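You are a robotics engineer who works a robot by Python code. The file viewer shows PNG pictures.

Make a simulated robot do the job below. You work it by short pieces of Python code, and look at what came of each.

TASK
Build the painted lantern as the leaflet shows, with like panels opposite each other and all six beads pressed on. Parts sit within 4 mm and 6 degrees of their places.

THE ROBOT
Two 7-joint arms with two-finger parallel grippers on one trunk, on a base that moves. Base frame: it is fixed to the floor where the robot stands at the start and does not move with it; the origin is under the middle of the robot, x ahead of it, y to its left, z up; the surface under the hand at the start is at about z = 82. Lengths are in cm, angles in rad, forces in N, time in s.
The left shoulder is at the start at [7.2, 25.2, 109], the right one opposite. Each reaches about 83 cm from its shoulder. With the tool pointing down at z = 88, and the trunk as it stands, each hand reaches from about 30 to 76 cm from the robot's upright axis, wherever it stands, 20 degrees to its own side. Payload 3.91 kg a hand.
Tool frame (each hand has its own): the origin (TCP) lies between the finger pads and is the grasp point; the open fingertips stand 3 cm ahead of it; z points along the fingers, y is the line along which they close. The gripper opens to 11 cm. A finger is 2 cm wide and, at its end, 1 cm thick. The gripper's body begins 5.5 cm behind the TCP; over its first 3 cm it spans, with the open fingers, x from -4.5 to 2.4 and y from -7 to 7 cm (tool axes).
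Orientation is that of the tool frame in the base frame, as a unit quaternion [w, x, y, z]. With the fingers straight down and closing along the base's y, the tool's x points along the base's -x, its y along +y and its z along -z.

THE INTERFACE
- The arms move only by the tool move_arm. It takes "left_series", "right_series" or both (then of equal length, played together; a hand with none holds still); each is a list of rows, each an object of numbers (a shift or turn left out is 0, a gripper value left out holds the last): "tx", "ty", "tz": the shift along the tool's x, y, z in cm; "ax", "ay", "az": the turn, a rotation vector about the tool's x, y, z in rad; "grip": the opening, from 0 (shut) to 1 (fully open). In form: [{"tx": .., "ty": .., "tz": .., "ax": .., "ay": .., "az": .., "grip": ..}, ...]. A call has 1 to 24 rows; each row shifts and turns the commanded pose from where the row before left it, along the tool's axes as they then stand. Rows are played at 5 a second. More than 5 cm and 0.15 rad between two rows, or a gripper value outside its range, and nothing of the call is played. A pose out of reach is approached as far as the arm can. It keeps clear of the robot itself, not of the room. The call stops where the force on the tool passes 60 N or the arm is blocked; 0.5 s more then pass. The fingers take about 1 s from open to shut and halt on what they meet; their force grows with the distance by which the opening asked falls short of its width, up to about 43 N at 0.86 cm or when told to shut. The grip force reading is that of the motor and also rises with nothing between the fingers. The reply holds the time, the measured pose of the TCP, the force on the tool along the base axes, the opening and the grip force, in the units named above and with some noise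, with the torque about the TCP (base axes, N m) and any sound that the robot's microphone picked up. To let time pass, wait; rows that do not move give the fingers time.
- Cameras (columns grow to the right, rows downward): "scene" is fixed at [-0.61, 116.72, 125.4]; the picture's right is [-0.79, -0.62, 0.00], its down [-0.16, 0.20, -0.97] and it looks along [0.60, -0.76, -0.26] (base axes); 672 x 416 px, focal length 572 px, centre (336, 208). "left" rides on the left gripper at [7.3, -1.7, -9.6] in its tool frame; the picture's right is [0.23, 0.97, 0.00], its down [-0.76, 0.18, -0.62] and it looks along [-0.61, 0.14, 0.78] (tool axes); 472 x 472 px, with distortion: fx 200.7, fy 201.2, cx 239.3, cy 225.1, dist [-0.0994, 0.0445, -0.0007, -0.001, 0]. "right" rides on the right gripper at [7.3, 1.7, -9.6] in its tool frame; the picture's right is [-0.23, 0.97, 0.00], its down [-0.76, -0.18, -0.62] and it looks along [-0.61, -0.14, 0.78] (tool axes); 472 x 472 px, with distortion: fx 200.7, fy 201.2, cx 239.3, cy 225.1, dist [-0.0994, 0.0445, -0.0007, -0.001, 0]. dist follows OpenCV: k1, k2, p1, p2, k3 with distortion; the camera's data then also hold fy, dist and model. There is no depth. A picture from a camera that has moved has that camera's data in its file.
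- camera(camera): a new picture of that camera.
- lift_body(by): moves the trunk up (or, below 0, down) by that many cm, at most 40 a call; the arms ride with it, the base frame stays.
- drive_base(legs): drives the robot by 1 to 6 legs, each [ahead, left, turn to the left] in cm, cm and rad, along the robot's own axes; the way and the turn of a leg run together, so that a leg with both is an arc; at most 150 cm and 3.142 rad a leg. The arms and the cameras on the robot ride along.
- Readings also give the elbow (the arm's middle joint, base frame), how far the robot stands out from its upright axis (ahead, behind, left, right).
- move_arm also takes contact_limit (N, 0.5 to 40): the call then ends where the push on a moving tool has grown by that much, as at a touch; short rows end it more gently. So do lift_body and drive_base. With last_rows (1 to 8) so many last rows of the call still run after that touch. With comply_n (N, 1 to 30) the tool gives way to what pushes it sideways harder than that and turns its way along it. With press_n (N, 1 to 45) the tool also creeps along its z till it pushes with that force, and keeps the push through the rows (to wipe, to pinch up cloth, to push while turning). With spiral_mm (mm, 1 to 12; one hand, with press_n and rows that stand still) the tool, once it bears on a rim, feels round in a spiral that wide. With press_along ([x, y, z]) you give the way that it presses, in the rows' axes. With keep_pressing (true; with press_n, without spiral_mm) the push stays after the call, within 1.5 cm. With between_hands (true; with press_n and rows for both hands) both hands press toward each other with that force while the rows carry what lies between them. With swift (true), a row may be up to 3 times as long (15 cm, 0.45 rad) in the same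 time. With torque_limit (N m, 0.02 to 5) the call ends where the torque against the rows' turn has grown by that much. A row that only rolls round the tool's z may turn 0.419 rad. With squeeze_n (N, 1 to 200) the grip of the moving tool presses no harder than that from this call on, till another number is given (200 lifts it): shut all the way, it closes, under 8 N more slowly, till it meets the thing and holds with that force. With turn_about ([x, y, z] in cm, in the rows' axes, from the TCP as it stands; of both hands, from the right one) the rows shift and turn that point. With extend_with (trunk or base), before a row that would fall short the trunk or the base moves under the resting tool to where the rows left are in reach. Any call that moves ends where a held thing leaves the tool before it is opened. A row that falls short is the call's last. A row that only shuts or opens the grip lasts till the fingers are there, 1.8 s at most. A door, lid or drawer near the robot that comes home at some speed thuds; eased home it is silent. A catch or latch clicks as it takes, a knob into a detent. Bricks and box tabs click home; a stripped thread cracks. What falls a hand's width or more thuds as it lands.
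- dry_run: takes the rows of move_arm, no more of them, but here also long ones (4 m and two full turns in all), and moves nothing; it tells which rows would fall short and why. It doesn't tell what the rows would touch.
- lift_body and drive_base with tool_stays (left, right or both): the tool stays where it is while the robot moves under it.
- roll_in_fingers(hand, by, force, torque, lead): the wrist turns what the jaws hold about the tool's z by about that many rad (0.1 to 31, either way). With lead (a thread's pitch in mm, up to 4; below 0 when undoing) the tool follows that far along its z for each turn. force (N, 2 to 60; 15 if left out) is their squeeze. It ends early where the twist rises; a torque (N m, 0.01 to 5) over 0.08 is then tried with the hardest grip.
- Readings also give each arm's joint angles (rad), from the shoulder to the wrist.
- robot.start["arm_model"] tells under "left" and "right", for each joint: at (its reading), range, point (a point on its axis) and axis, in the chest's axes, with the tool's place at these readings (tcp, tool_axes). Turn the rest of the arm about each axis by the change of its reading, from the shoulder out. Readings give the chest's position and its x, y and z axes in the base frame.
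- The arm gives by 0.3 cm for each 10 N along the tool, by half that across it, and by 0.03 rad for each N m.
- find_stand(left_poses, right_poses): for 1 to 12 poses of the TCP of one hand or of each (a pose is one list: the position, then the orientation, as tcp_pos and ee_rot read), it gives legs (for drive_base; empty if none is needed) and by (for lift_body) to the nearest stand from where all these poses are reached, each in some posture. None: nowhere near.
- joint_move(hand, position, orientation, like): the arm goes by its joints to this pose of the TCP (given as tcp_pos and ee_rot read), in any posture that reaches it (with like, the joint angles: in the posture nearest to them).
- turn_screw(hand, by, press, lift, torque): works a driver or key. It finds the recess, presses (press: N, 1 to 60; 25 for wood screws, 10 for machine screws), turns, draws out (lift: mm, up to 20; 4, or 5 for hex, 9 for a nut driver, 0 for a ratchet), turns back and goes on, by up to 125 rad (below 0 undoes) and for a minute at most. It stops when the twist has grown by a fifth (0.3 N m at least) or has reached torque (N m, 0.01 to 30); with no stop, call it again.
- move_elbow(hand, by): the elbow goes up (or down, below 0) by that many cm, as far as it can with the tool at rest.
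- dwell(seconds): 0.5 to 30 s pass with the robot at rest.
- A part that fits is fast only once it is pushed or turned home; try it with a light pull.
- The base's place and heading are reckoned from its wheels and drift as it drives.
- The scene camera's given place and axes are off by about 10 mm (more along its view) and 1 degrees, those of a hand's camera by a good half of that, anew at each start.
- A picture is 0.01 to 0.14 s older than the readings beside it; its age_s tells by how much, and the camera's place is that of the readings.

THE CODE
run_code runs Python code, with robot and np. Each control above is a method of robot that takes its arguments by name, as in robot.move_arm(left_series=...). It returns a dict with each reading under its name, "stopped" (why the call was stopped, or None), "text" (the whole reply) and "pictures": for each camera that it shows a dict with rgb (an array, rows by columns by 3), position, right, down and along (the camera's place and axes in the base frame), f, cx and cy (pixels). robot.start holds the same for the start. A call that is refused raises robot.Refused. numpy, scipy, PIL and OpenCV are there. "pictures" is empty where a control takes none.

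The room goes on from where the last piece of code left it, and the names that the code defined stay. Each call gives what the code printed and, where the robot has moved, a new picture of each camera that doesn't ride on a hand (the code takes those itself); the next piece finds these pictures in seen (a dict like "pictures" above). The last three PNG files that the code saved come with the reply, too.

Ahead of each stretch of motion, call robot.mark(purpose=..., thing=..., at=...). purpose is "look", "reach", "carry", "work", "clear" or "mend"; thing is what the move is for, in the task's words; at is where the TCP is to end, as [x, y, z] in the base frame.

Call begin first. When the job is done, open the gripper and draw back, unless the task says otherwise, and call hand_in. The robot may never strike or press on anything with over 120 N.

Request:
begin()

```text
The code runs in /workdir/runs/start0.
t: 0.0
left_tcp_pos: [43.74, 37.08, 112.27]
left_ee_rot: [0.0, -0.001, 1.0, 0.0]
left_wrist_force: [1.3, -0.5, 0.0]
left_ft_torque: [0.0, 0.02, 0.0]
left_gripper_width: 10.98
left_grip_force: 0.2
left_joint angles: [0.173, 2.182, 0.668, 1.806, 2.176, -1.639, 0.569]
left_elbow: [16.82, 51.62, 127.25]
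right_tcp_pos: [50.74, 0.29, 109.47]
right_ee_rot: [0.001, 0.0, 1.0, 0.0]
right_wrist_force: [0.6, 0.2, 0.5]
right_ft_torque: [0.01, 0.0, 0.04]
right_gripper_width: 10.99
right_grip_force: 0.1
right_joint angles: [2.316, 0.112, -1.257, 1.33, -1.435, 1.944, -1.864]
right_elbow: [39.49, -26.43, 117.09]
trunk travel left (down, up): [-35.4, 16.0]
robot x, y, heading: [0.1, -0.09, 0.002]
stands out: [55.4, 30.5, 59.4, 33.3]
chest position: [5.49, -0.06, 110.08]
chest axes: [[0.8621, 0.0, -0.5067], [0.0, 1.0, 0.0], [0.5067, 0.0, 0.8621]]
at 0 s; pictures: scene
```

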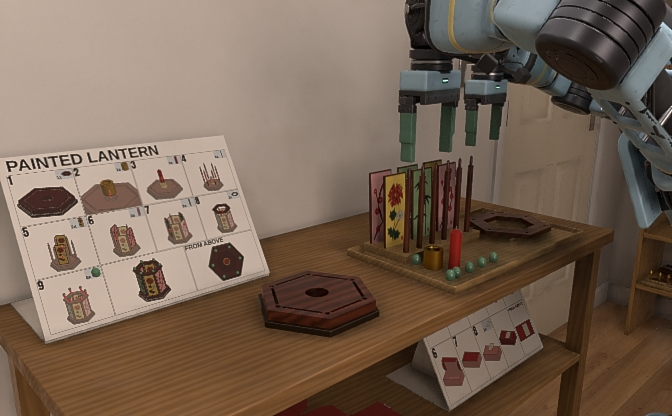

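```python
from PIL import Image
import cv2
print(robot.start.keys())
def snap(c, name=None, scale=2):
    r = robot.camera(camera=c)
    p = r['pictures'][c]
    if name:
        im = Image.fromarray(p['rgb']); im=im.resize((im.width*scale, im.height*scale), Image.LANCZOS); im.save(name)
    return p
S0=snap('scene','s0.png',3); L0=snap('left','l0.png'); R0=snap('right','r0.png')
for p in (S0,L0,R0): print({k:v for k,v in p.items() if k!='rgb'})
print(robot.start['arm_model'])
```

```text
dict_keys(['stopped', 'text', 't', 'left_tcp_pos', 'left_ee_rot', 'left_wrist_force', 'left_ft_torque', 'left_gripper_width', 'left_grip_force', 'left_joint angles', 'left_elbow', 'right_tcp_pos', 'right_ee_rot', 'right_wrist_force', 'right_ft_torque', 'right_gripper_width', 'right_grip_force', 'right_joint angles', 'right_elbow', 'trunk travel left (down, up)', 'robot x, y, heading', 'stands out', 'chest position', 'chest axes', 'pictures', 'arm_model'])
{'position': array([ -0.61, 116.72, 125.4 ]), 'right': array([-0.785 , -0.6195,  0.    ]), 'down': array([-0.1615,  0.2047, -0.9654]), 'along': array([ 0.5981, -0.7578, -0.2607]), 'f': 571.5, 'cx': 336.0, 'cy': 208.0, 'age_s': 0.029}
{'position': array([ 36.54,  35.44, 121.88]), 'right': array([-2.290e-01,  9.734e-01, -6.000e-04]), 'down': array([0.7612, 0.1796, 0.6231]), 'along': array([ 0.6067,  0.1422, -0.7821]), 'f': 200.7, 'cx': 239.3, 'cy': 225.1, 'fy': 201.2, 'dist': array([-0.0994,  0.0445, -0.0007, -0.001 ,  0.    ]), 'model': 'radial', 'age_s': 0.043}
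{'position': array([ 43.5 ,   1.9 , 119.27]), 'right': array([0.2286, 0.9735, 0.001 ]), 'down': array([ 0.7602, -0.1792,  0.6244]), 'along': array([ 0.608 , -0.142 , -0.7811]), 'f': 200.7, 'cx': 239.3, 'cy': 225.1, 'fy': 201.2, 'dist': array([-0.0994,  0.0445, -0.0007, -0.001 ,  0.    ]), 'model': 'radial', 'age_s': 0.037}
{'left': {'at': [0.17191, 2.18079, 0.66881, 1.80711, 2.17625, -1.63921, 0.56985], 'range': [[-1.15192, 2.96706], [-0.40143, 2.56563], [-2.56563, 2.56563], [0.03491, 2.51327], [-2.86234, 2.86234], [-2.00713, 2.00713], [-3.00197, 3.00197]], 'point': [[2.0, 18.2, 0.0], [2.0, 25.2, 0.0], [1.02, 33.38, 5.64], [0.8, 51.41, 20.69], [7.77, 48.27, 27.55], [22.19, 37.05, 37.69], [24.98, 37.05, 32.94]], 'axis': [[0.0, -1.0, 0.0], [0.9853, 0.0, 0.1711], [0.098, -0.8196, -0.5644], [0.7209, 0.4495, -0.5275], [-0.6899, 0.5373, -0.4852], [-0.464, -0.8426, -0.2733], [-0.5071, -0.0003, 0.8619]], 'slides': [False, False, False, False, False, False, False], 'tcp': [31.82, 37.05, 21.31], 'tool_axes': [[-0.8619, -0.0011, -0.5071], [-0.0011, 1.0, -0.0003], [0.5071, 0.0003, -0.8619]]}, 'right': {'at': [2.31518, 0.11188, -1.25681, 1.33064, -1.43501, 1.9443, -1.86384], 'range': [[-1.15192, 2.96706], [-0.40143, 2.56563], [-2.56563, 2.56563], [0.03491, 2.51327], [-2.86234, 2.86234], [-2.00713, 2.00713], [-3.00197, 3.00197]], 'point': [[2.0, -18.2, 0.0], [2.0, -25.2, 0.0], [9.3, -26.31, 6.72], [25.93, -26.08, 23.31], [28.61, -18.32, 29.48], [29.58, 0.31, 38.9], [32.37, 0.31, 34.16]], 'axis': [[0.0, -1.0, 0.0], [0.6776, 0.0, -0.7355], [0.7309, -0.1117, 0.6733], [-0.6698, -0.307, 0.6761], [0.0464, 0.8915, 0.4507], [-0.825, 0.2886, -0.486], [0.5075, 0.0, -0.8616]], 'slides': [False, False, False, False, False, False, False], 'tcp': [39.22, 0.31, 22.53], 'tool_axes': [[-0.8616, -0.0002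, -0.5075], [-0.0002, 1.0, -0.0001], [0.5075, 0.0, -0.8616]]}}
at 0 s; pictures: l0.png, r0.png
```

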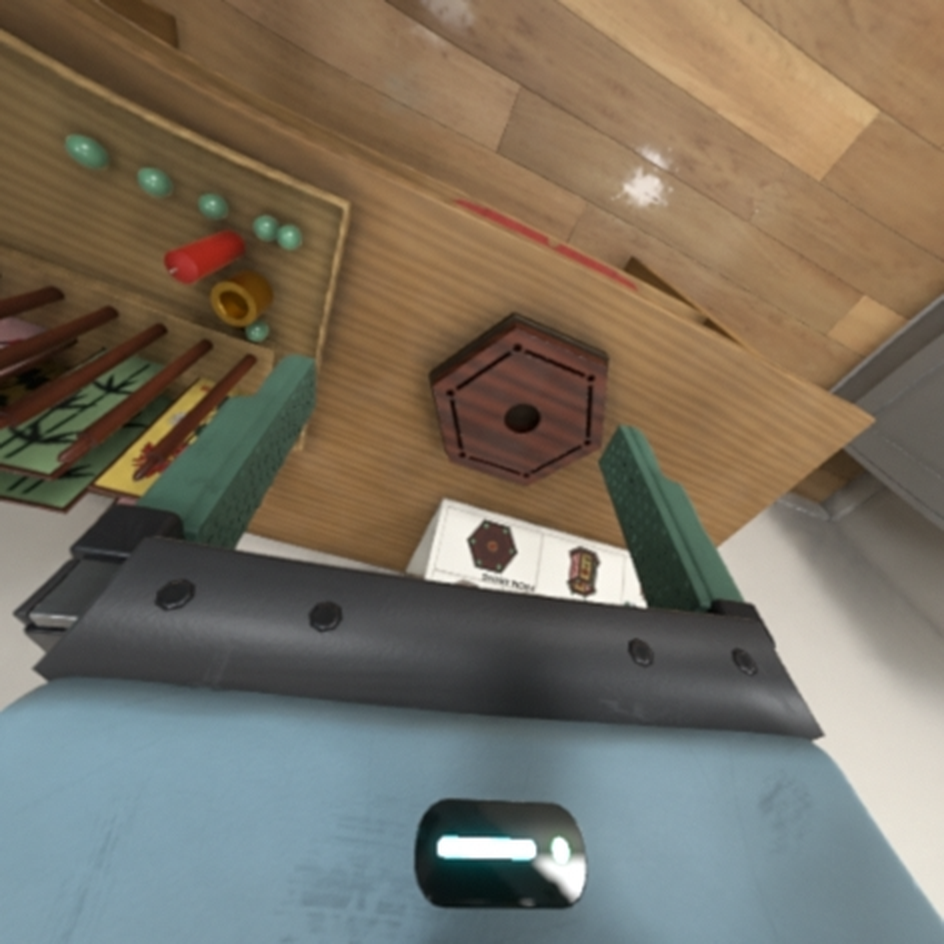

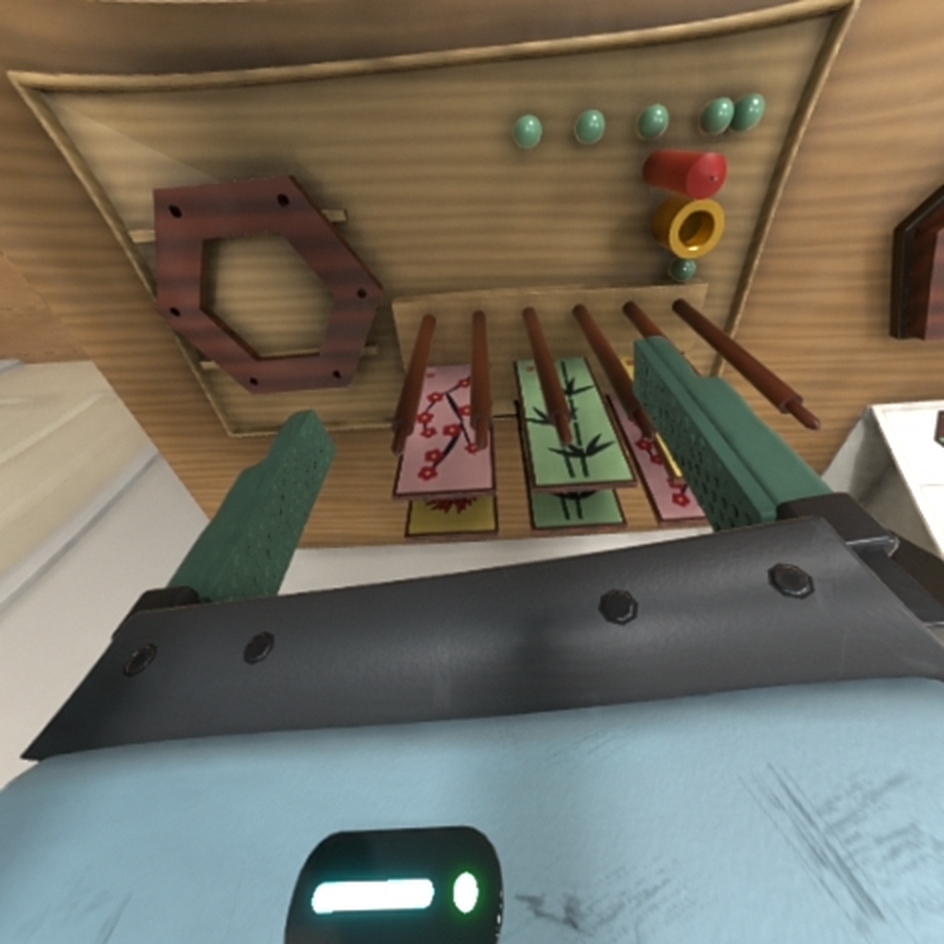

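```python
def avg(c,n=8):
    ps=[snap(c) for i in range(n)]
    p=dict(ps[-1]); p['rgb']=np.mean([q['rgb'].astype(float) for q in ps],axis=0).round().astype(np.uint8)
    for k in ('position','right','down','along'): p[k]=np.mean([q[k] for q in ps],axis=0)
    return p
def crop(p,box,name,s=4):
    im=Image.fromarray(p['rgb']).crop(box); im=im.resize((int(im.width*s),int(im.height*s)),Image.BICUBIC); im.save(name)
S0=avg('scene');L0=avg('left');R0=avg('right')
crop(S0,(0,130,280,345),'a.png',5)
crop(S0,(340,140,600,310),'b.png',5)
crop(S0,(245,255,395,345),'c.png',8)
print(robot.camera(camera='scene')['text'])
```

```text
taken
at 0 s; pictures: a.png, b.png, c.png
```

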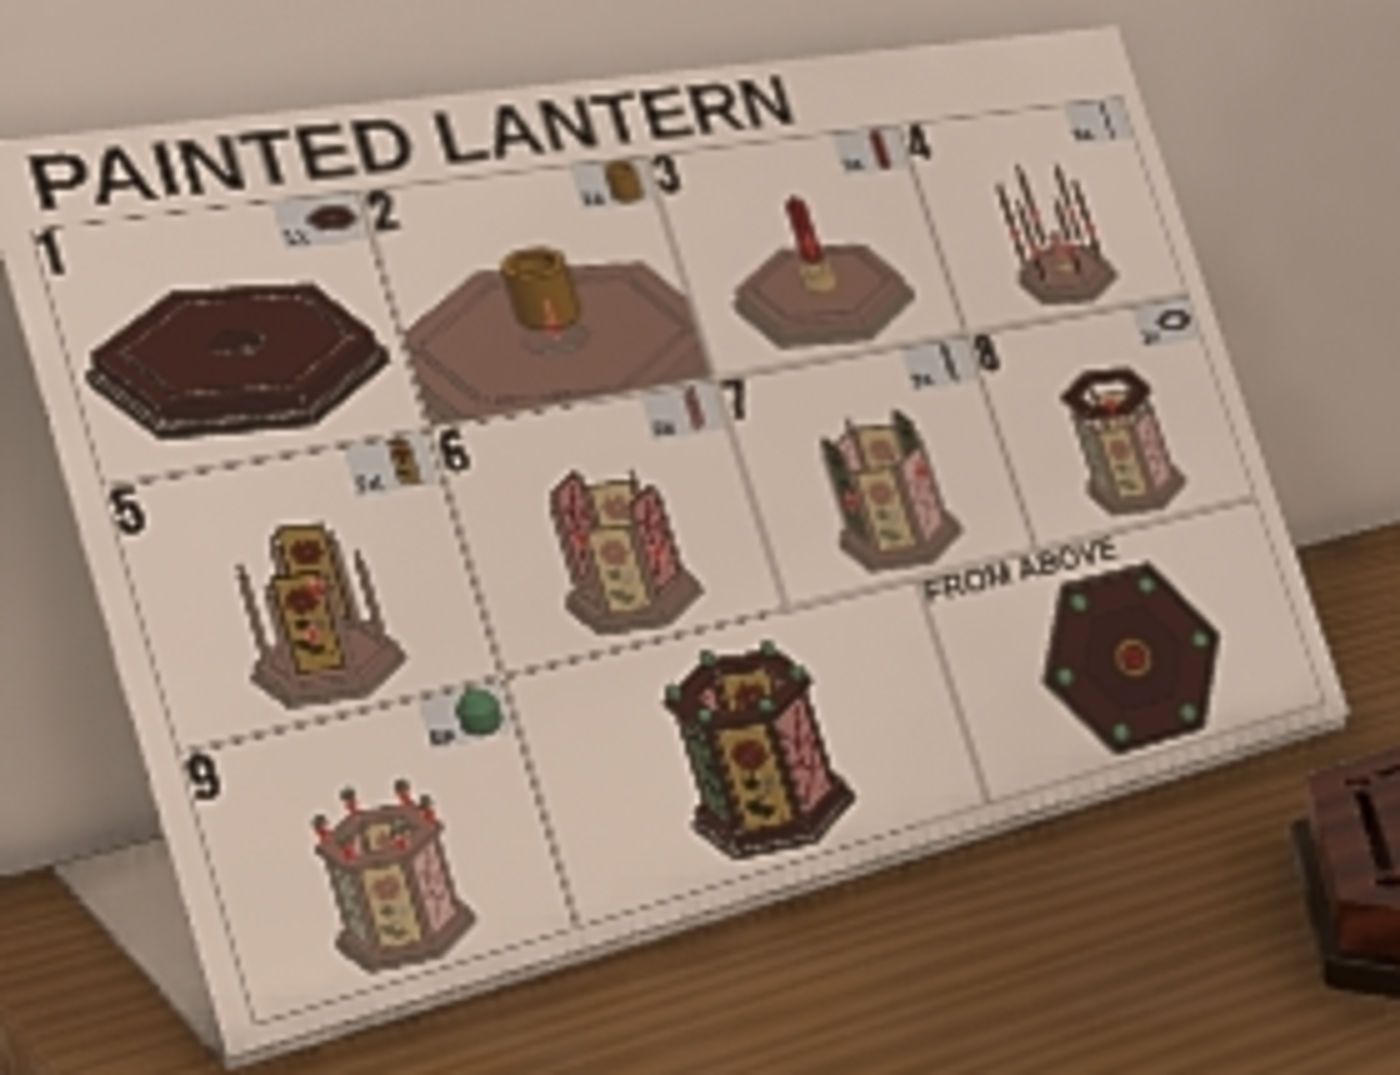

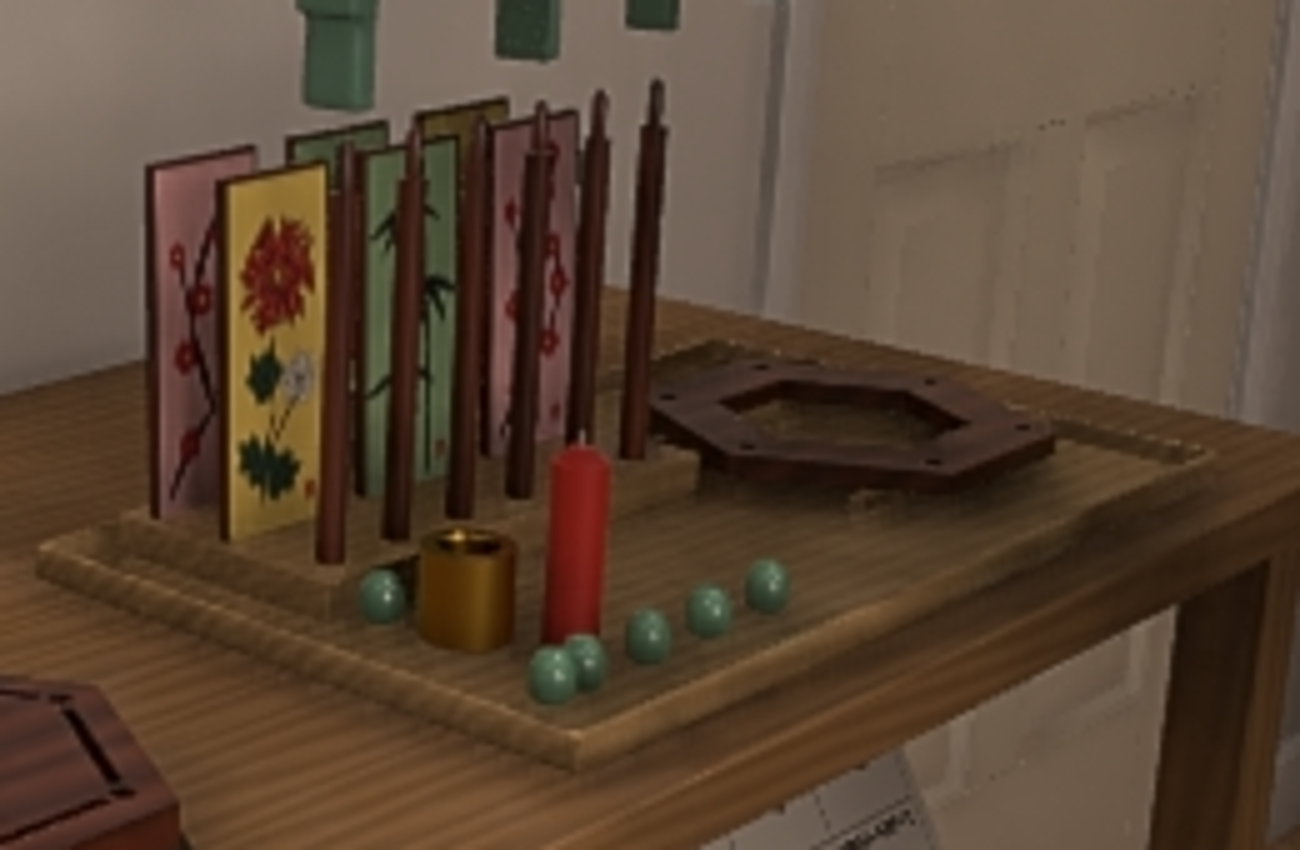

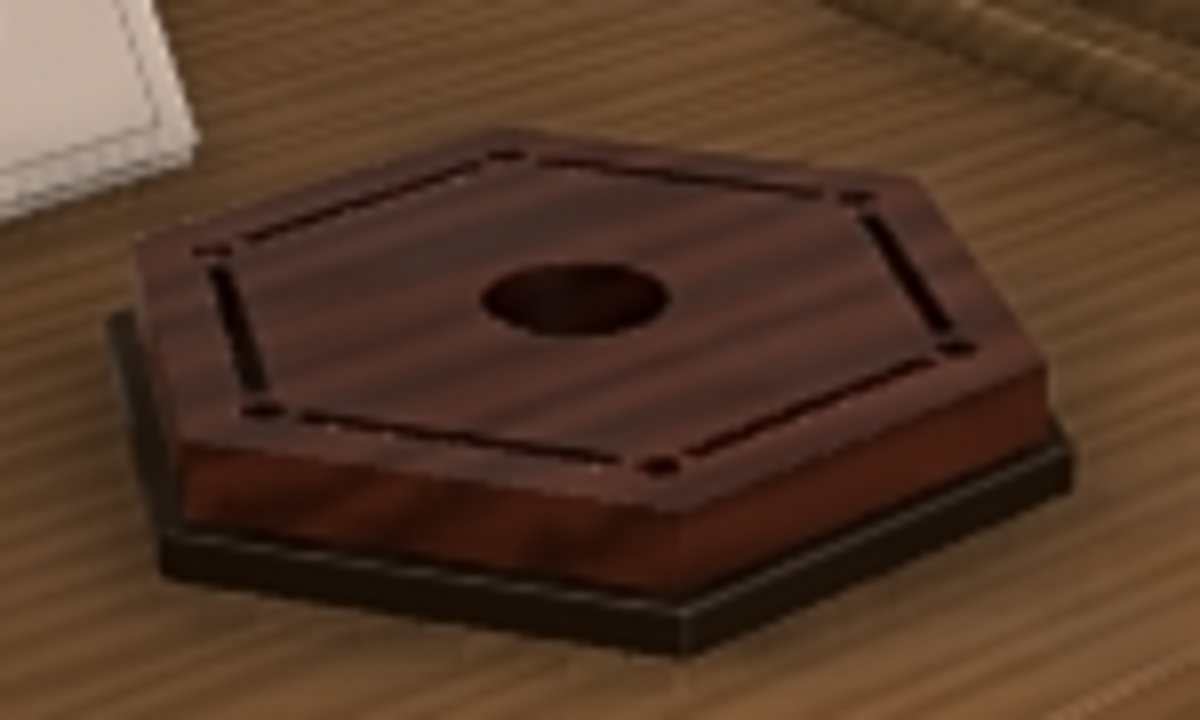

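```python
from scipy.spatial.transform import Rotation as Rot
from scipy.optimize import least_squares
from PIL import ImageDraw
np.set_printoptions(precision=3,suppress=True,linewidth=160)
def camR(p): 
    R=np.array([p['right'],p['down'],p['along']]).T
    u,s,vt=np.linalg.svd(R); return u@vt
def K(p): return np.array([[p['f'],0,p['cx']],[0,p.get('fy',p['f']),p['cy']],[0,0,1.]])
def ray(p,uv):
    d=p.get('dist',np.zeros(5))
    x=cv2.undistortPointsIter(np.array([[uv]],float),K(p),np.array(d,float),None,None,(3,100,1e-9))[0,0]
    v=camR(p)@np.array([x[0],x[1],1]); return v/np.linalg.norm(v)
def proj(p,X):
    X=np.atleast_2d(X); c=(X-p['position'])@camR(p)
    x=c[:,0]/c[:,2];y=c[:,1]/c[:,2]; k1,k2,p1,p2,k3=p.get('dist',np.zeros(5)); r2=x*x+y*y
    f=1+k1*r2+k2*r2*r2+k3*r2**3
    xd=x*f+2*p1*x*y+p2*(r2+2*x*x); yd=y*f+p1*(r2+2*y*y)+2*p2*x*y
    return np.c_[p['f']*xd+p['cx'],p.get('fy',p['f'])*yd+p['cy']]
def onz(p,uv,z):
    v=ray(p,uv); return p['position']+v*(z-p['position'][2])/v[2]
def tri(obs):
    A=np.zeros((3,3));b=np.zeros(3)
    for p,uv in obs:
        v=ray(p,uv);M=np.eye(3)-np.outer(v,v);A+=M;b+=M@p['position']
    X=np.linalg.solve(A,b); return X,[ (proj(p,X)[0]-uv).round(1) for p,uv in obs]
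def gcrop(p,box,name,s=8,step=10,gain=1.0,pts=None,gamma=1.0):
    # pixel-index coordinates: centre of pixel i is i
    a=p['rgb'].astype(float); a=np.clip(255*(a*gain/255)**gamma,0,255).astype(np.uint8)
    im=Image.fromarray(a).crop(box); im=im.resize((int(im.width*s),int(im.height*s)),Image.BICUBIC); d=ImageDraw.Draw(im)
    for x in range((box[0]//step+1)*step,box[2],step):
        X=(x-box[0]+.5)*s; d.line([X,0,X,8],fill='cyan'); d.text((X+2,8),str(x),fill='cyan')
        for y in range((box[1]//step+1)*step,box[3],step):
            Y=(y-box[1]+.5)*s; d.rectangle([X-.5,Y-.5,X+.5,Y+.5],fill='cyan')
    for y in range((box[1]//step+1)*step,box[3],step):
        Y=(y-box[1]+.5)*s; d.line([0,Y,8,Y],fill='cyan'); d.text((10,Y-5),str(y),fill='cyan')
    if pts is not None:
        for u,v in pts:
            X=(u-box[0]+.5)*s;Y=(v-box[1]+.5)*s; d.ellipse([X-1.5,Y-1.5,X+1.5,Y+1.5],fill='yellow')
    im.save(name)
gcrop(L0,(205,145,315,255),'a.png',10,gamma=.7)
gcrop(L0,(0,50,190,260),'b.png',6,gamma=.7)
gcrop(R0,(180,30,430,280),'c.png',5,gamma=.8)
```

```text
at 0 s; pictures: a.png, b.png, c.png
```

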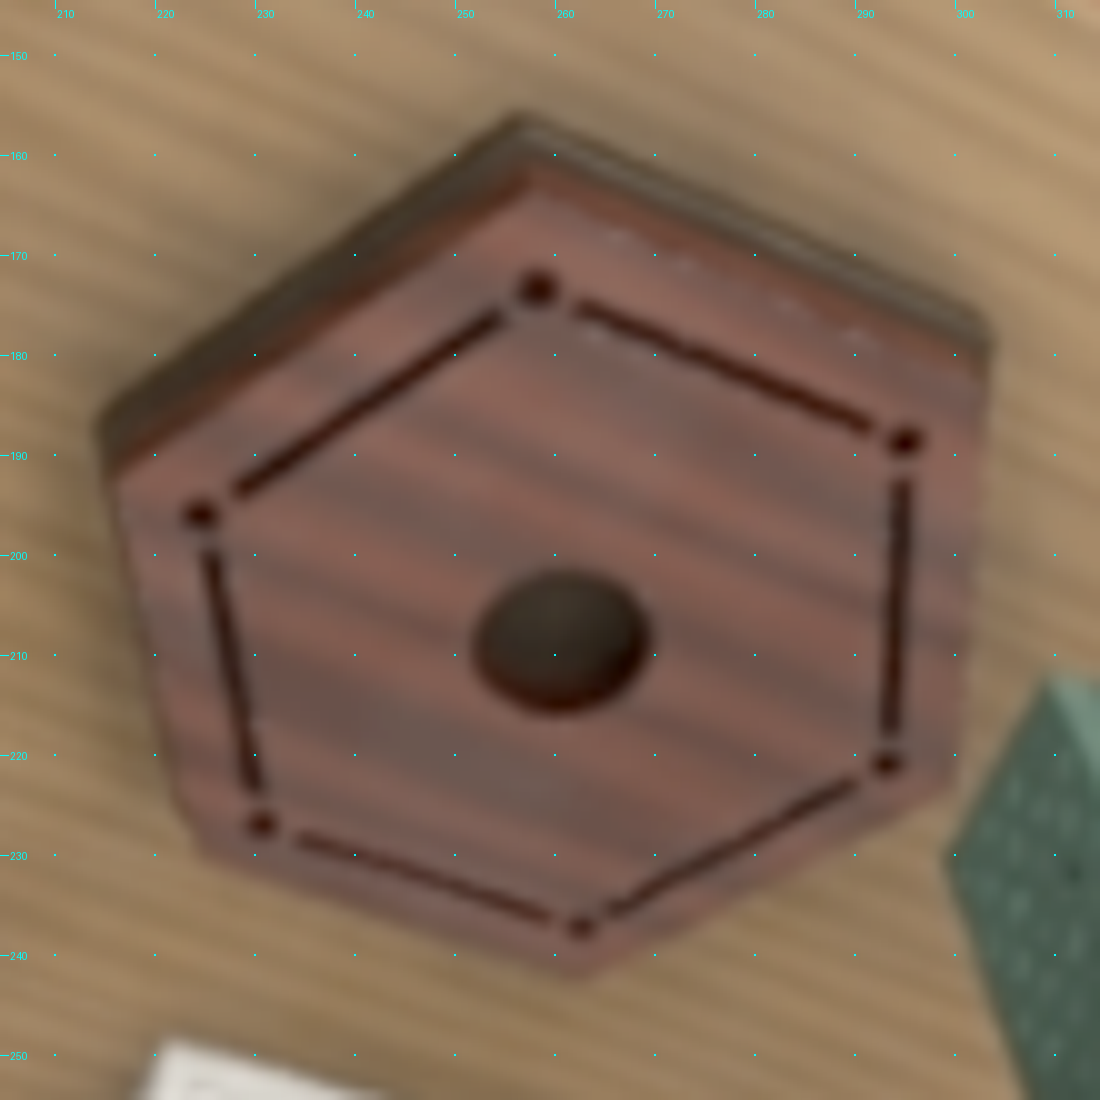

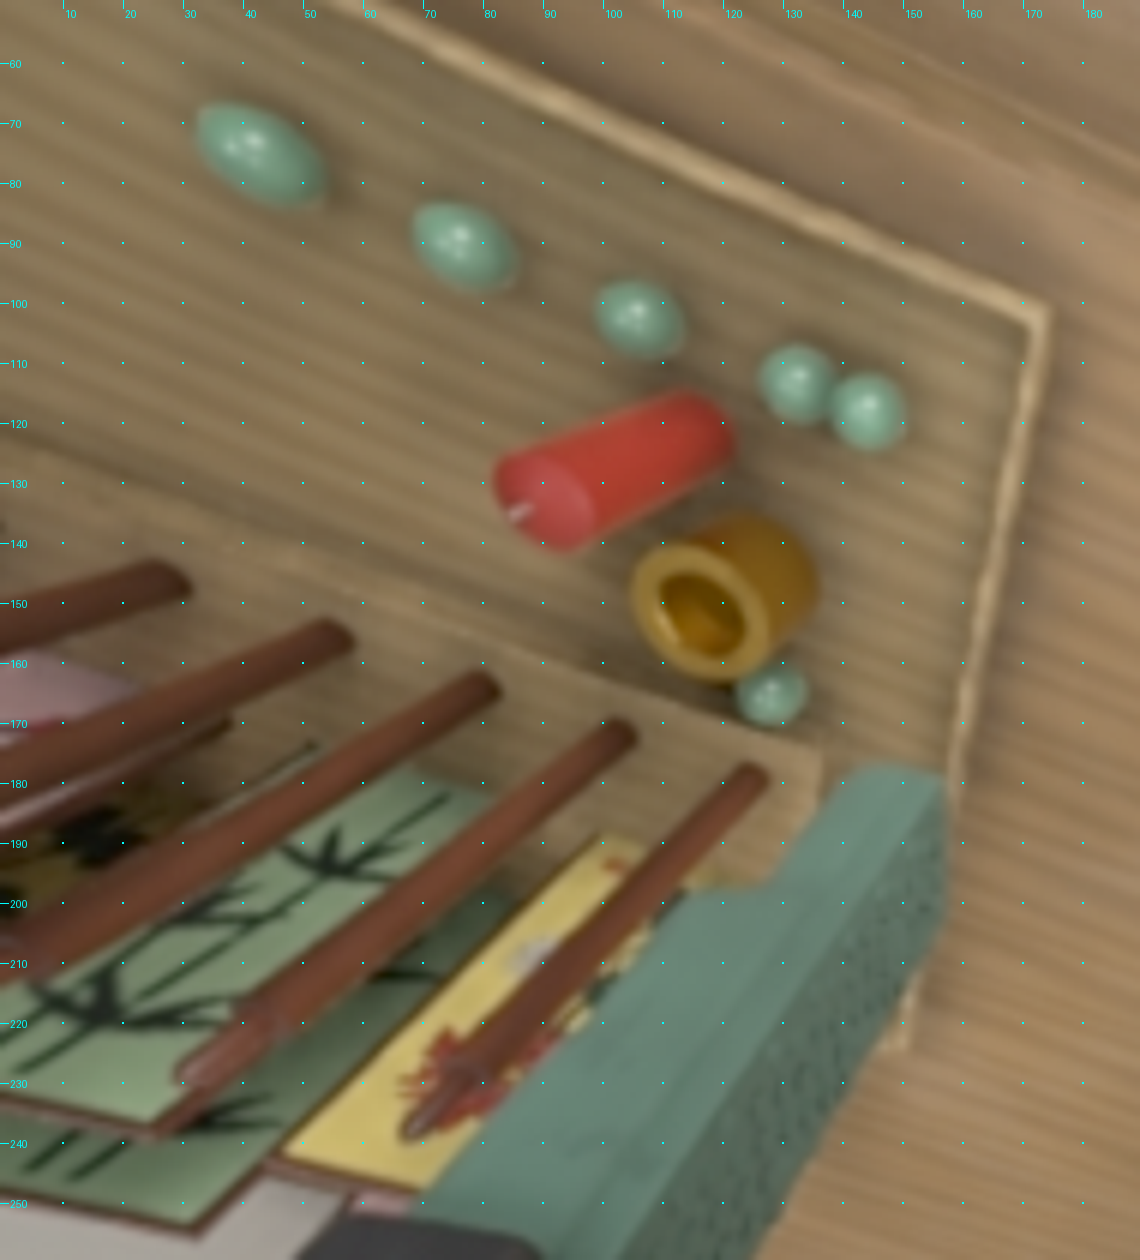

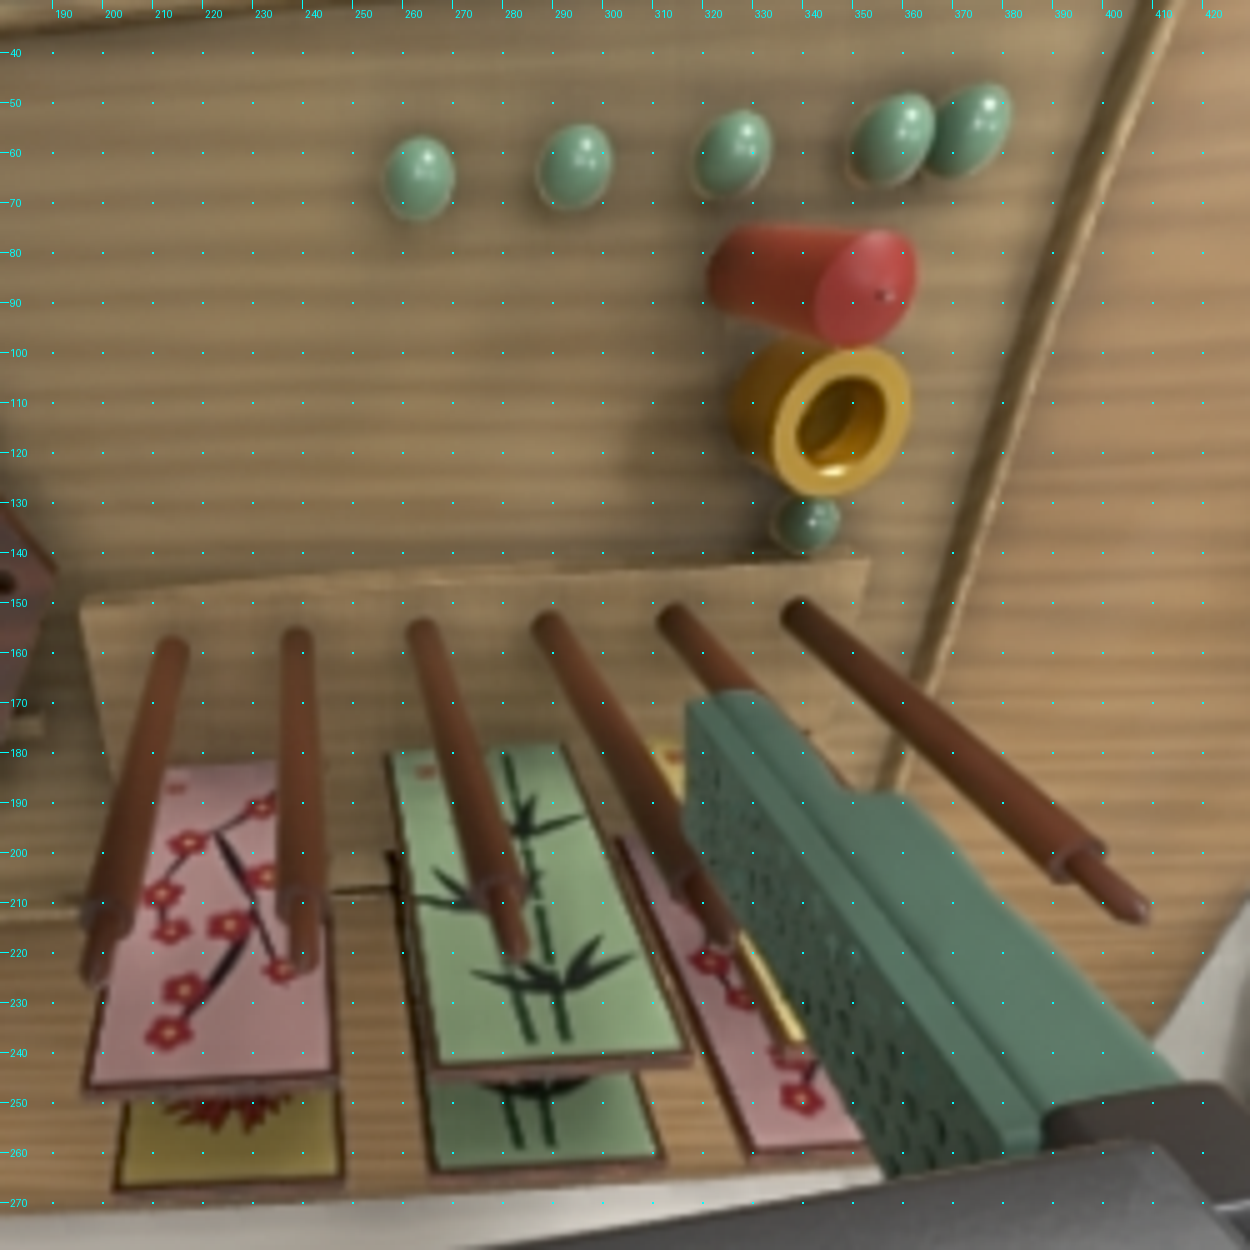

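```python
gcrop(S0,(360,145,510,295),'a.png',8,gamma=.7)
gcrop(S0,(250,260,390,345),'b.png',9,gamma=.7)
gcrop(R0,(55,75,205,215),'c.png',7,gamma=.7)
```

```text
at 0 s; pictures: a.png, b.png, c.png
```

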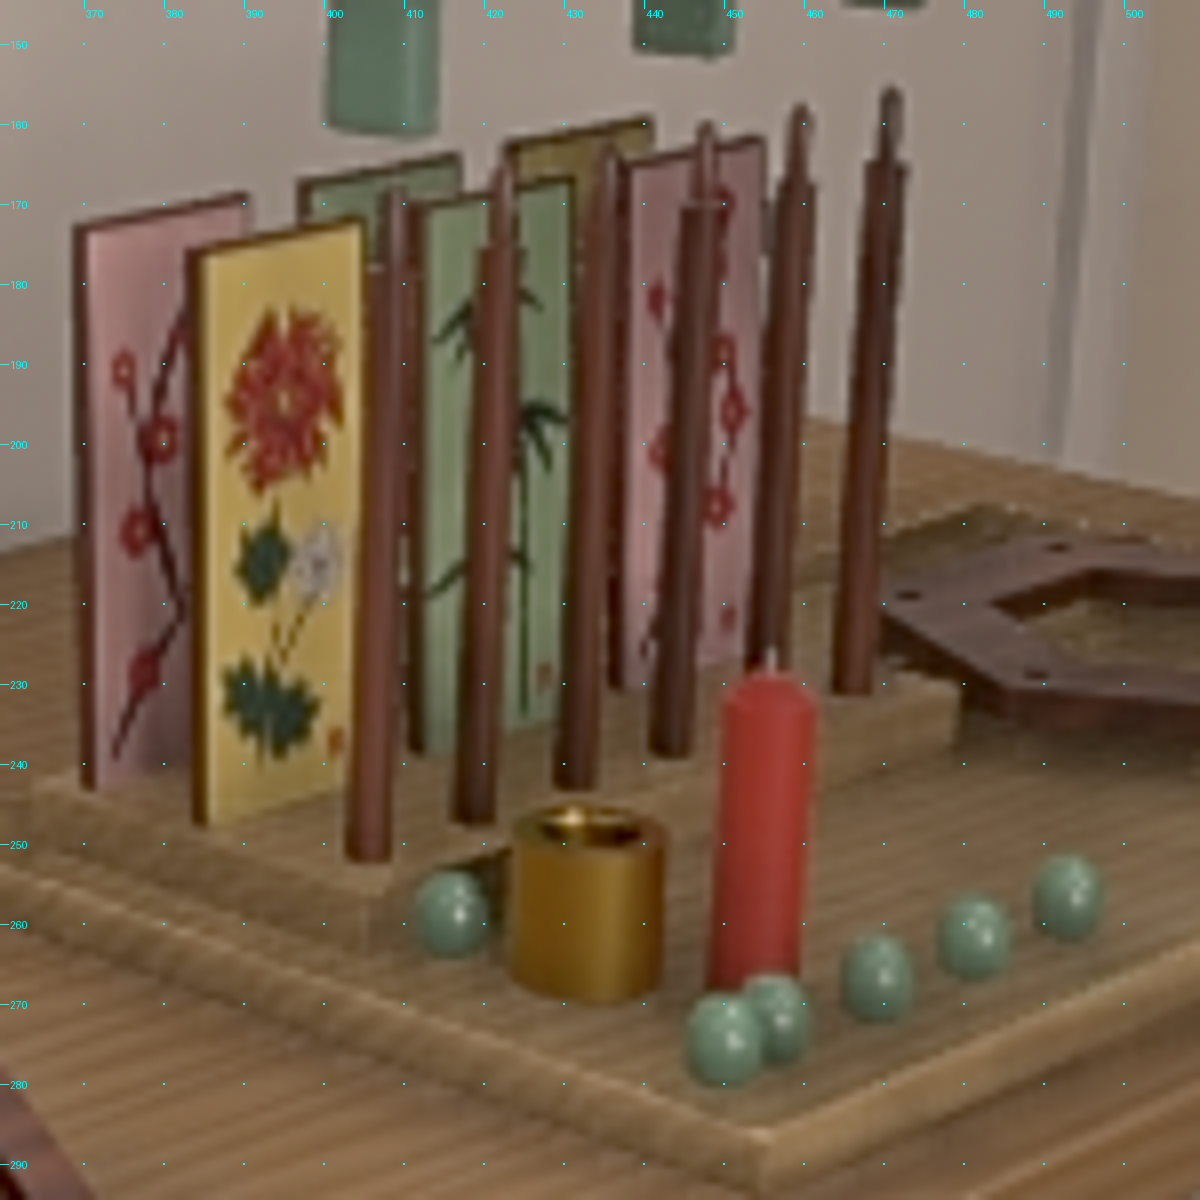

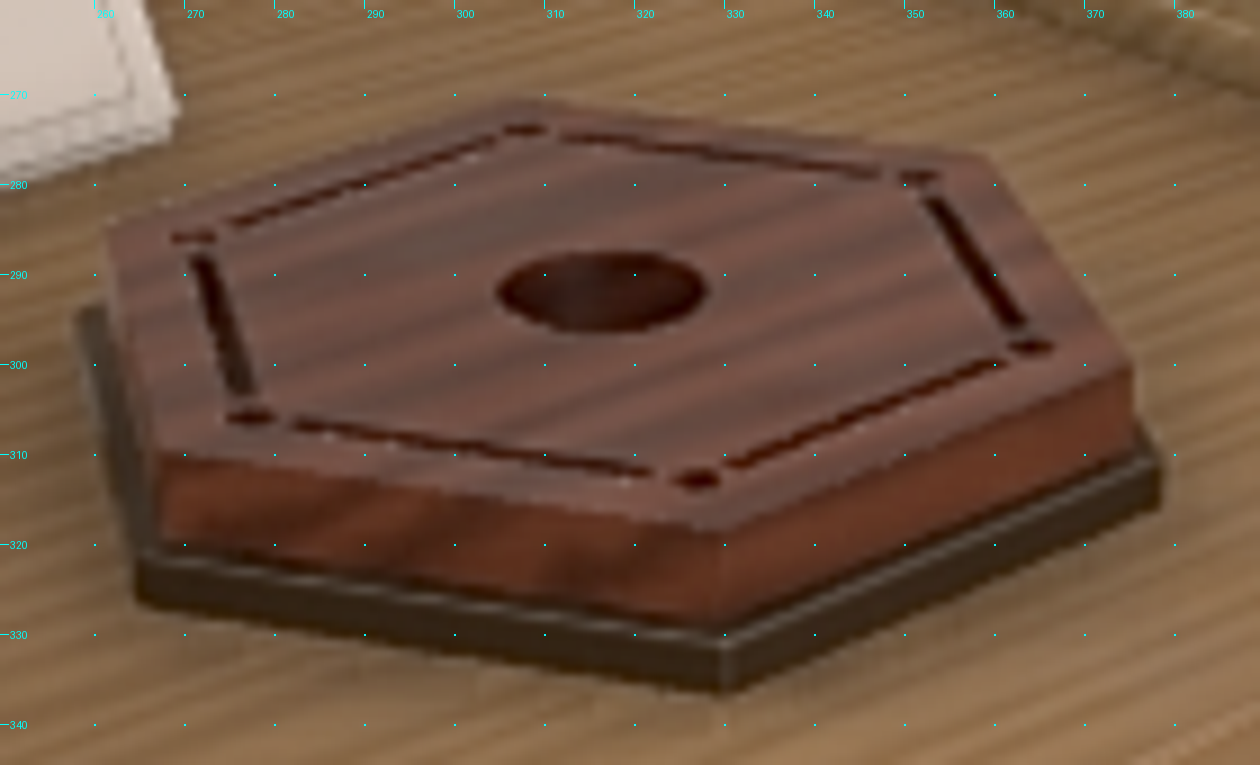

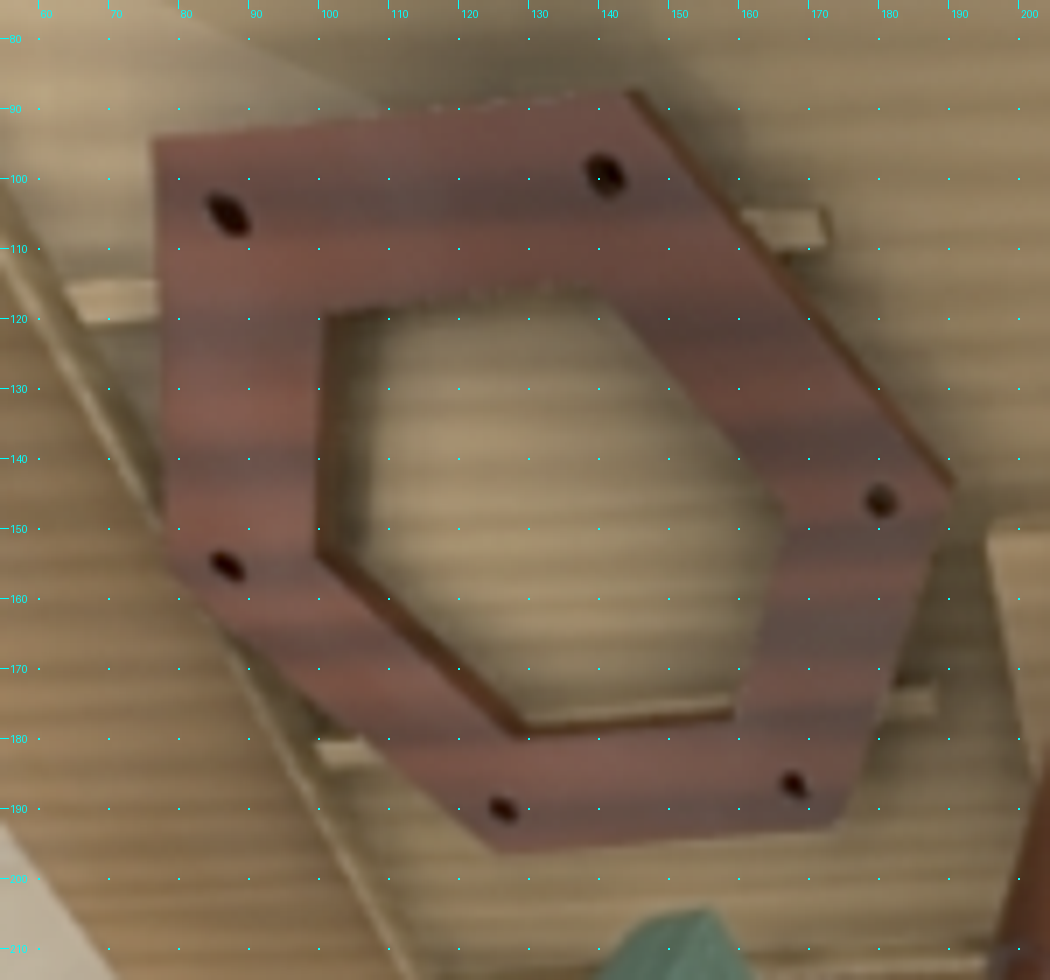

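```python
hL=[(258.3,173.3),(294.9,188.6),(293.1,220.9),(262.6,237.2),(230.7,227.0),(224.6,196.0)]
hS=[(326.8,312.7),(277.3,305.7),(271.0,285.8),(307.7,273.9),(351.3,279.1),(364.0,298.0)]
for a,b in zip(hL,hS): print(onz(L0,a,84.5),onz(S0,b,84.5),tri([(L0,a),(S0,b)]))
bL=[(43.2,75.3),(77,90.7),(106.2,102.9),(132.3,113.6),(144.1,118.1),(128,165.2)]
bR=[(263.2,65),(294.3,62.9),(325.8,60.4),(357.6,57.8),(372.8,55.7),(340.7,133.8)]
bS=[(493,256.6),(481.4,261.6),(469.2,266.8),(456.4,272),(450,274.5),(415.9,258.7)]
for a,b,c in zip(bL,bR,bS): print(tri([(L0,a),(R0,b)]),tri([(L0,a),(R0,b),(S0,c)]))
print(tri([(L0,(115.8,151.3)),(R0,(347.7,113.7)),(S0,(433,248))]))
print(tri([(L0,(85,135.5)),(R0,(357,88.5)),(S0,(456,225.5))]))
pR=[(407,212),None,(324.5,217),(283,220),(240.3,222.5),(198,225)]
pS=[(408.5,167.7),(422.2,165),(435.5,162.3),(447.8,159.8),(459.6,157.4),(471,155.3)]
for a,b in zip(pR,pS):
    if a: print(tri([(R0,a),(S0,b)]))
gcrop(S0,(460,195,600,270),'a.png',9,gamma=.7)
gcrop(S0,(390,60,520,170),'b.png',9,gamma=.7)
```

```text
[51.887 42.909 84.5  ] [53.707 50.325 84.5  ] (array([55.66 , 44.775, 80.713]), [array([ 1.9, 10. ]), array([11.5,  6. ])])
[53.341 51.369 84.5  ] [61.938 53.394 84.5  ] (array([57.189, 53.915, 83.931]), [array([ 3.2, 16. ]), array([19., 12.])])
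[61.394 54.307 84.5  ] [68.789 47.935 84.5  ] (array([61.217, 53.864, 87.356]), [array([1.1, 6.8]), array([7. , 6.1])])
[67.961 48.808 84.5  ] [67.366 39.376 84.5  ] (array([62.392, 46.497, 89.022]), [array([-0.6, -6.5]), array([-5.6, -5.7])])
[66.576 40.362 84.5  ] [59.208 36.285 84.5  ] (array([60.167, 38.953, 87.491]), [array([ -0.9, -15.5]), array([-12.7, -12.1])])
[58.528 37.358 84.5  ] [52.323 41.813 84.5  ] (array([57.726, 36.856, 82.398]), [array([-1. , -8.4]), array([-8.2, -5.6])])
(array([43.83 ,  5.521, 83.607]), [array([-1.4, -2.5]), array([0.7, 2.2])]) (array([43.994,  5.599, 83.62 ]), [array([-0.2, -0.9]), array([1.5, 3.4]), array([1.8, 0.1])])
(array([44.581,  9.9  , 83.648]), [array([-0.9, -2.3]), array([0.6, 2.3])]) (array([44.719,  9.958, 83.608]), [array([-0.1, -1.1]), array([1. , 3.4]), array([1.5, 0.1])])
(array([45.285, 14.301, 83.698]), [array([-0.6, -2.1]), array([0.5, 2.5])]) (array([45.409, 14.354, 83.623]), [array([ 0.1, -1.3]), array([0.7, 3.5]), array([1.3, 0.1])])
(array([45.999, 18.624, 83.837]), [array([-0.4, -2. ]), array([0.3, 2.6])]) (array([46.116, 18.685, 83.688]), [array([ 0.4, -1.3]), array([0.1, 3.6]), array([ 1.1, -0.1])])
(array([46.283, 20.642, 83.868]), [array([-0.3, -2.1]), array([0.2, 2.8])]) (array([46.421, 20.719, 83.71 ]), [array([ 0.5, -1.3]), array([-0.,  4.]), array([ 1.4, -0. ])])
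(array([55.985, 17.013, 83.754]), [array([-0.1, -1.4]), array([0.4, 1.5])]) (array([56.187, 17.088, 83.636]), [array([ 0.6, -0.6]), array([0.5, 2.4]), array([1.5, 0.4])])
(array([52.406, 16.66 , 86.718]), [array([ 0.9, -0.3]), array([0.5, 3.1]), array([2. , 0.3])])
(array([48.466, 15.173, 91.963]), [array([ 0.1, -1.4]), array([0.8, 3.7]), array([1.2, 0.2])])
(array([ 59.1  ,  16.826, 102.635]), [array([1. , 1.7]), array([0.6, 0.8])])
(array([ 57.724,   7.914, 102.627]), [array([0.9, 1.8]), array([0.7, 0.7])])
(array([ 57.071,   3.541, 102.646]), [array([0.8, 1.7]), array([0.7, 0.6])])
(array([ 56.4  ,  -0.901, 102.636]), [array([0.9, 1.9]), array([0.8, 0.6])])
(array([ 55.731,  -5.397, 102.589]), [array([1.1, 1.9]), array([0.9, 0.5])])
at 0 s; pictures: a.png, b.png
```

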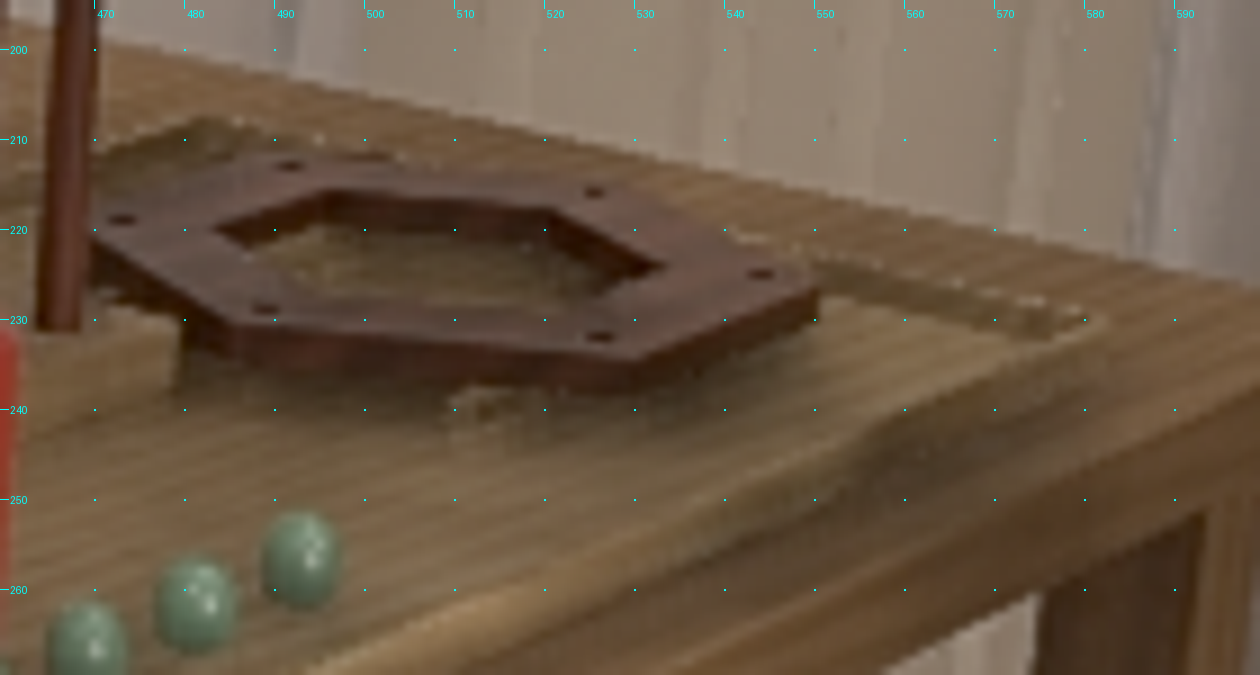

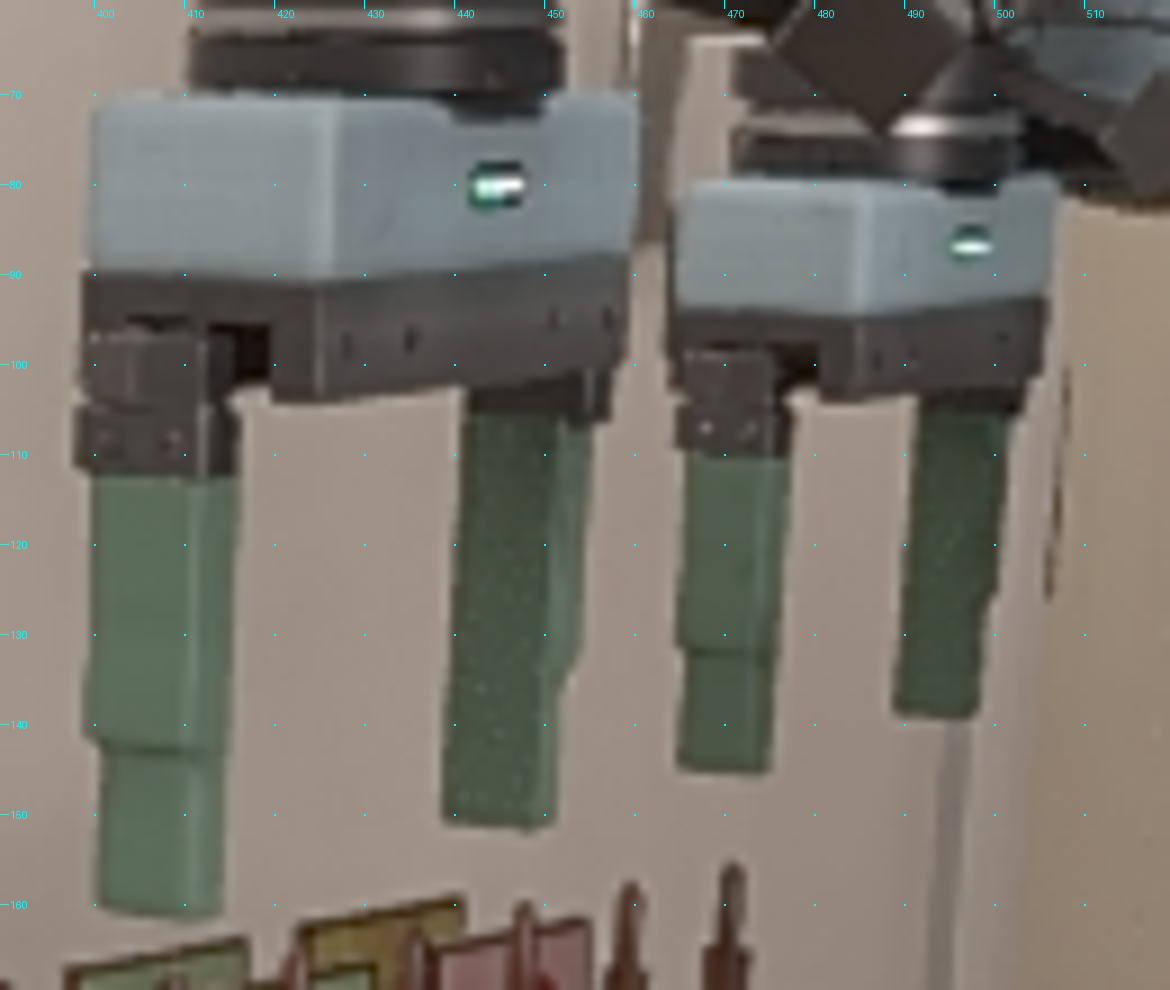

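```python
hS=hS[-1:]+hS[:-1]
for a,b in zip(hL,hS): print(tri([(L0,a),(S0,b)]))
print('table edge L',[onz(L0,uv,82) for uv in [(437,208),(316,145),(228,102),(100,40)]])
print('table edge S',[onz(S0,uv,82) for uv in [(613,231),(450,301),(300,368),(0,330)]])
print('leaflet',[onz(S0,uv,82) for uv in [(269,275),(46,343),(10,304)]], onz(L0,(222,249),82))
def quat(yaw_deg):
    R=Rot.from_euler('z',yaw_deg,degrees=True)*Rot.from_quat([0,1,0,0]); q=R.as_quat(); return [q[3],q[0],q[1],q[2]]
poses=[[68,48.8,110]+quat(0),[67.3,44.5,122]+quat(80),[64.7,51.5,122]+quat(140),[50.4,-11.2,88]+quat(21),[65,-3,122]+quat(81),[44,5.6,86]+quat(-8),[46.4,20.7,86]+quat(81)]
r=robot.find_stand(left_poses=poses); print(r['text'])
poses=[[68,48.8,110]+quat(0),[67.3,44.5,122]+quat(-100),[64.7,51.5,122]+quat(-40),[50.4,-11.2,88]+quat(21),[65,-3,122]+quat(-99),[44,5.6,86]+quat(-8),[46.4,20.7,86]+quat(-99)]
r=robot.find_stand(left_poses=poses); print(r['text'])
gcrop(S0,(372,0,672,416),'a.png',3,step=20,gamma=.7)
```

```text
(array([51.649, 42.794, 85.039]), [array([-0. , -0.1]), array([-0.1, -0. ])])
(array([53.079, 51.135, 85.008]), [array([-0. , -0.2]), array([-0.2, -0.1])])
(array([61.164, 54.119, 84.943]), [array([0. , 0.2]), array([0.3, 0.2])])
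(array([67.818, 48.746, 84.903]), [array([0.1, 0.6]), array([0.6, 0.6])])
(array([66.374, 40.354, 84.955]), [array([0.1, 0.6]), array([0.5, 0.5])])
(array([58.315, 37.364, 85.022]), [array([0.1, 0.4]), array([0.4, 0.3])])
table edge L [array([50.762, 89.882, 82.   ]), array([44.425, 52.803, 82.   ]), array([41.258, 34.511, 82.   ]), array([37.66 , 14.133, 82.   ])]
table edge S [array([ 29.974, -35.37 ,  82.   ]), array([42.52 , 28.628, 82.   ]), array([48.619, 62.654, 82.   ]), array([94.7  , 84.188, 82.   ])]
leaflet [array([77.297, 39.971, 82.   ]), array([84.48 , 81.635, 82.   ]), array([103.943,  78.741,  82.   ])] [76.94  39.921 82.   ]
legs: [[7.5, 7.5, 0.0], [0.0, 0.0, -0.524]]
by: 10.0
legs: [[7.5, 7.5, 0.0], [0.0, 0.0, -0.524]]
by: 10.0
at 0 s; pictures: scene, a.png
```

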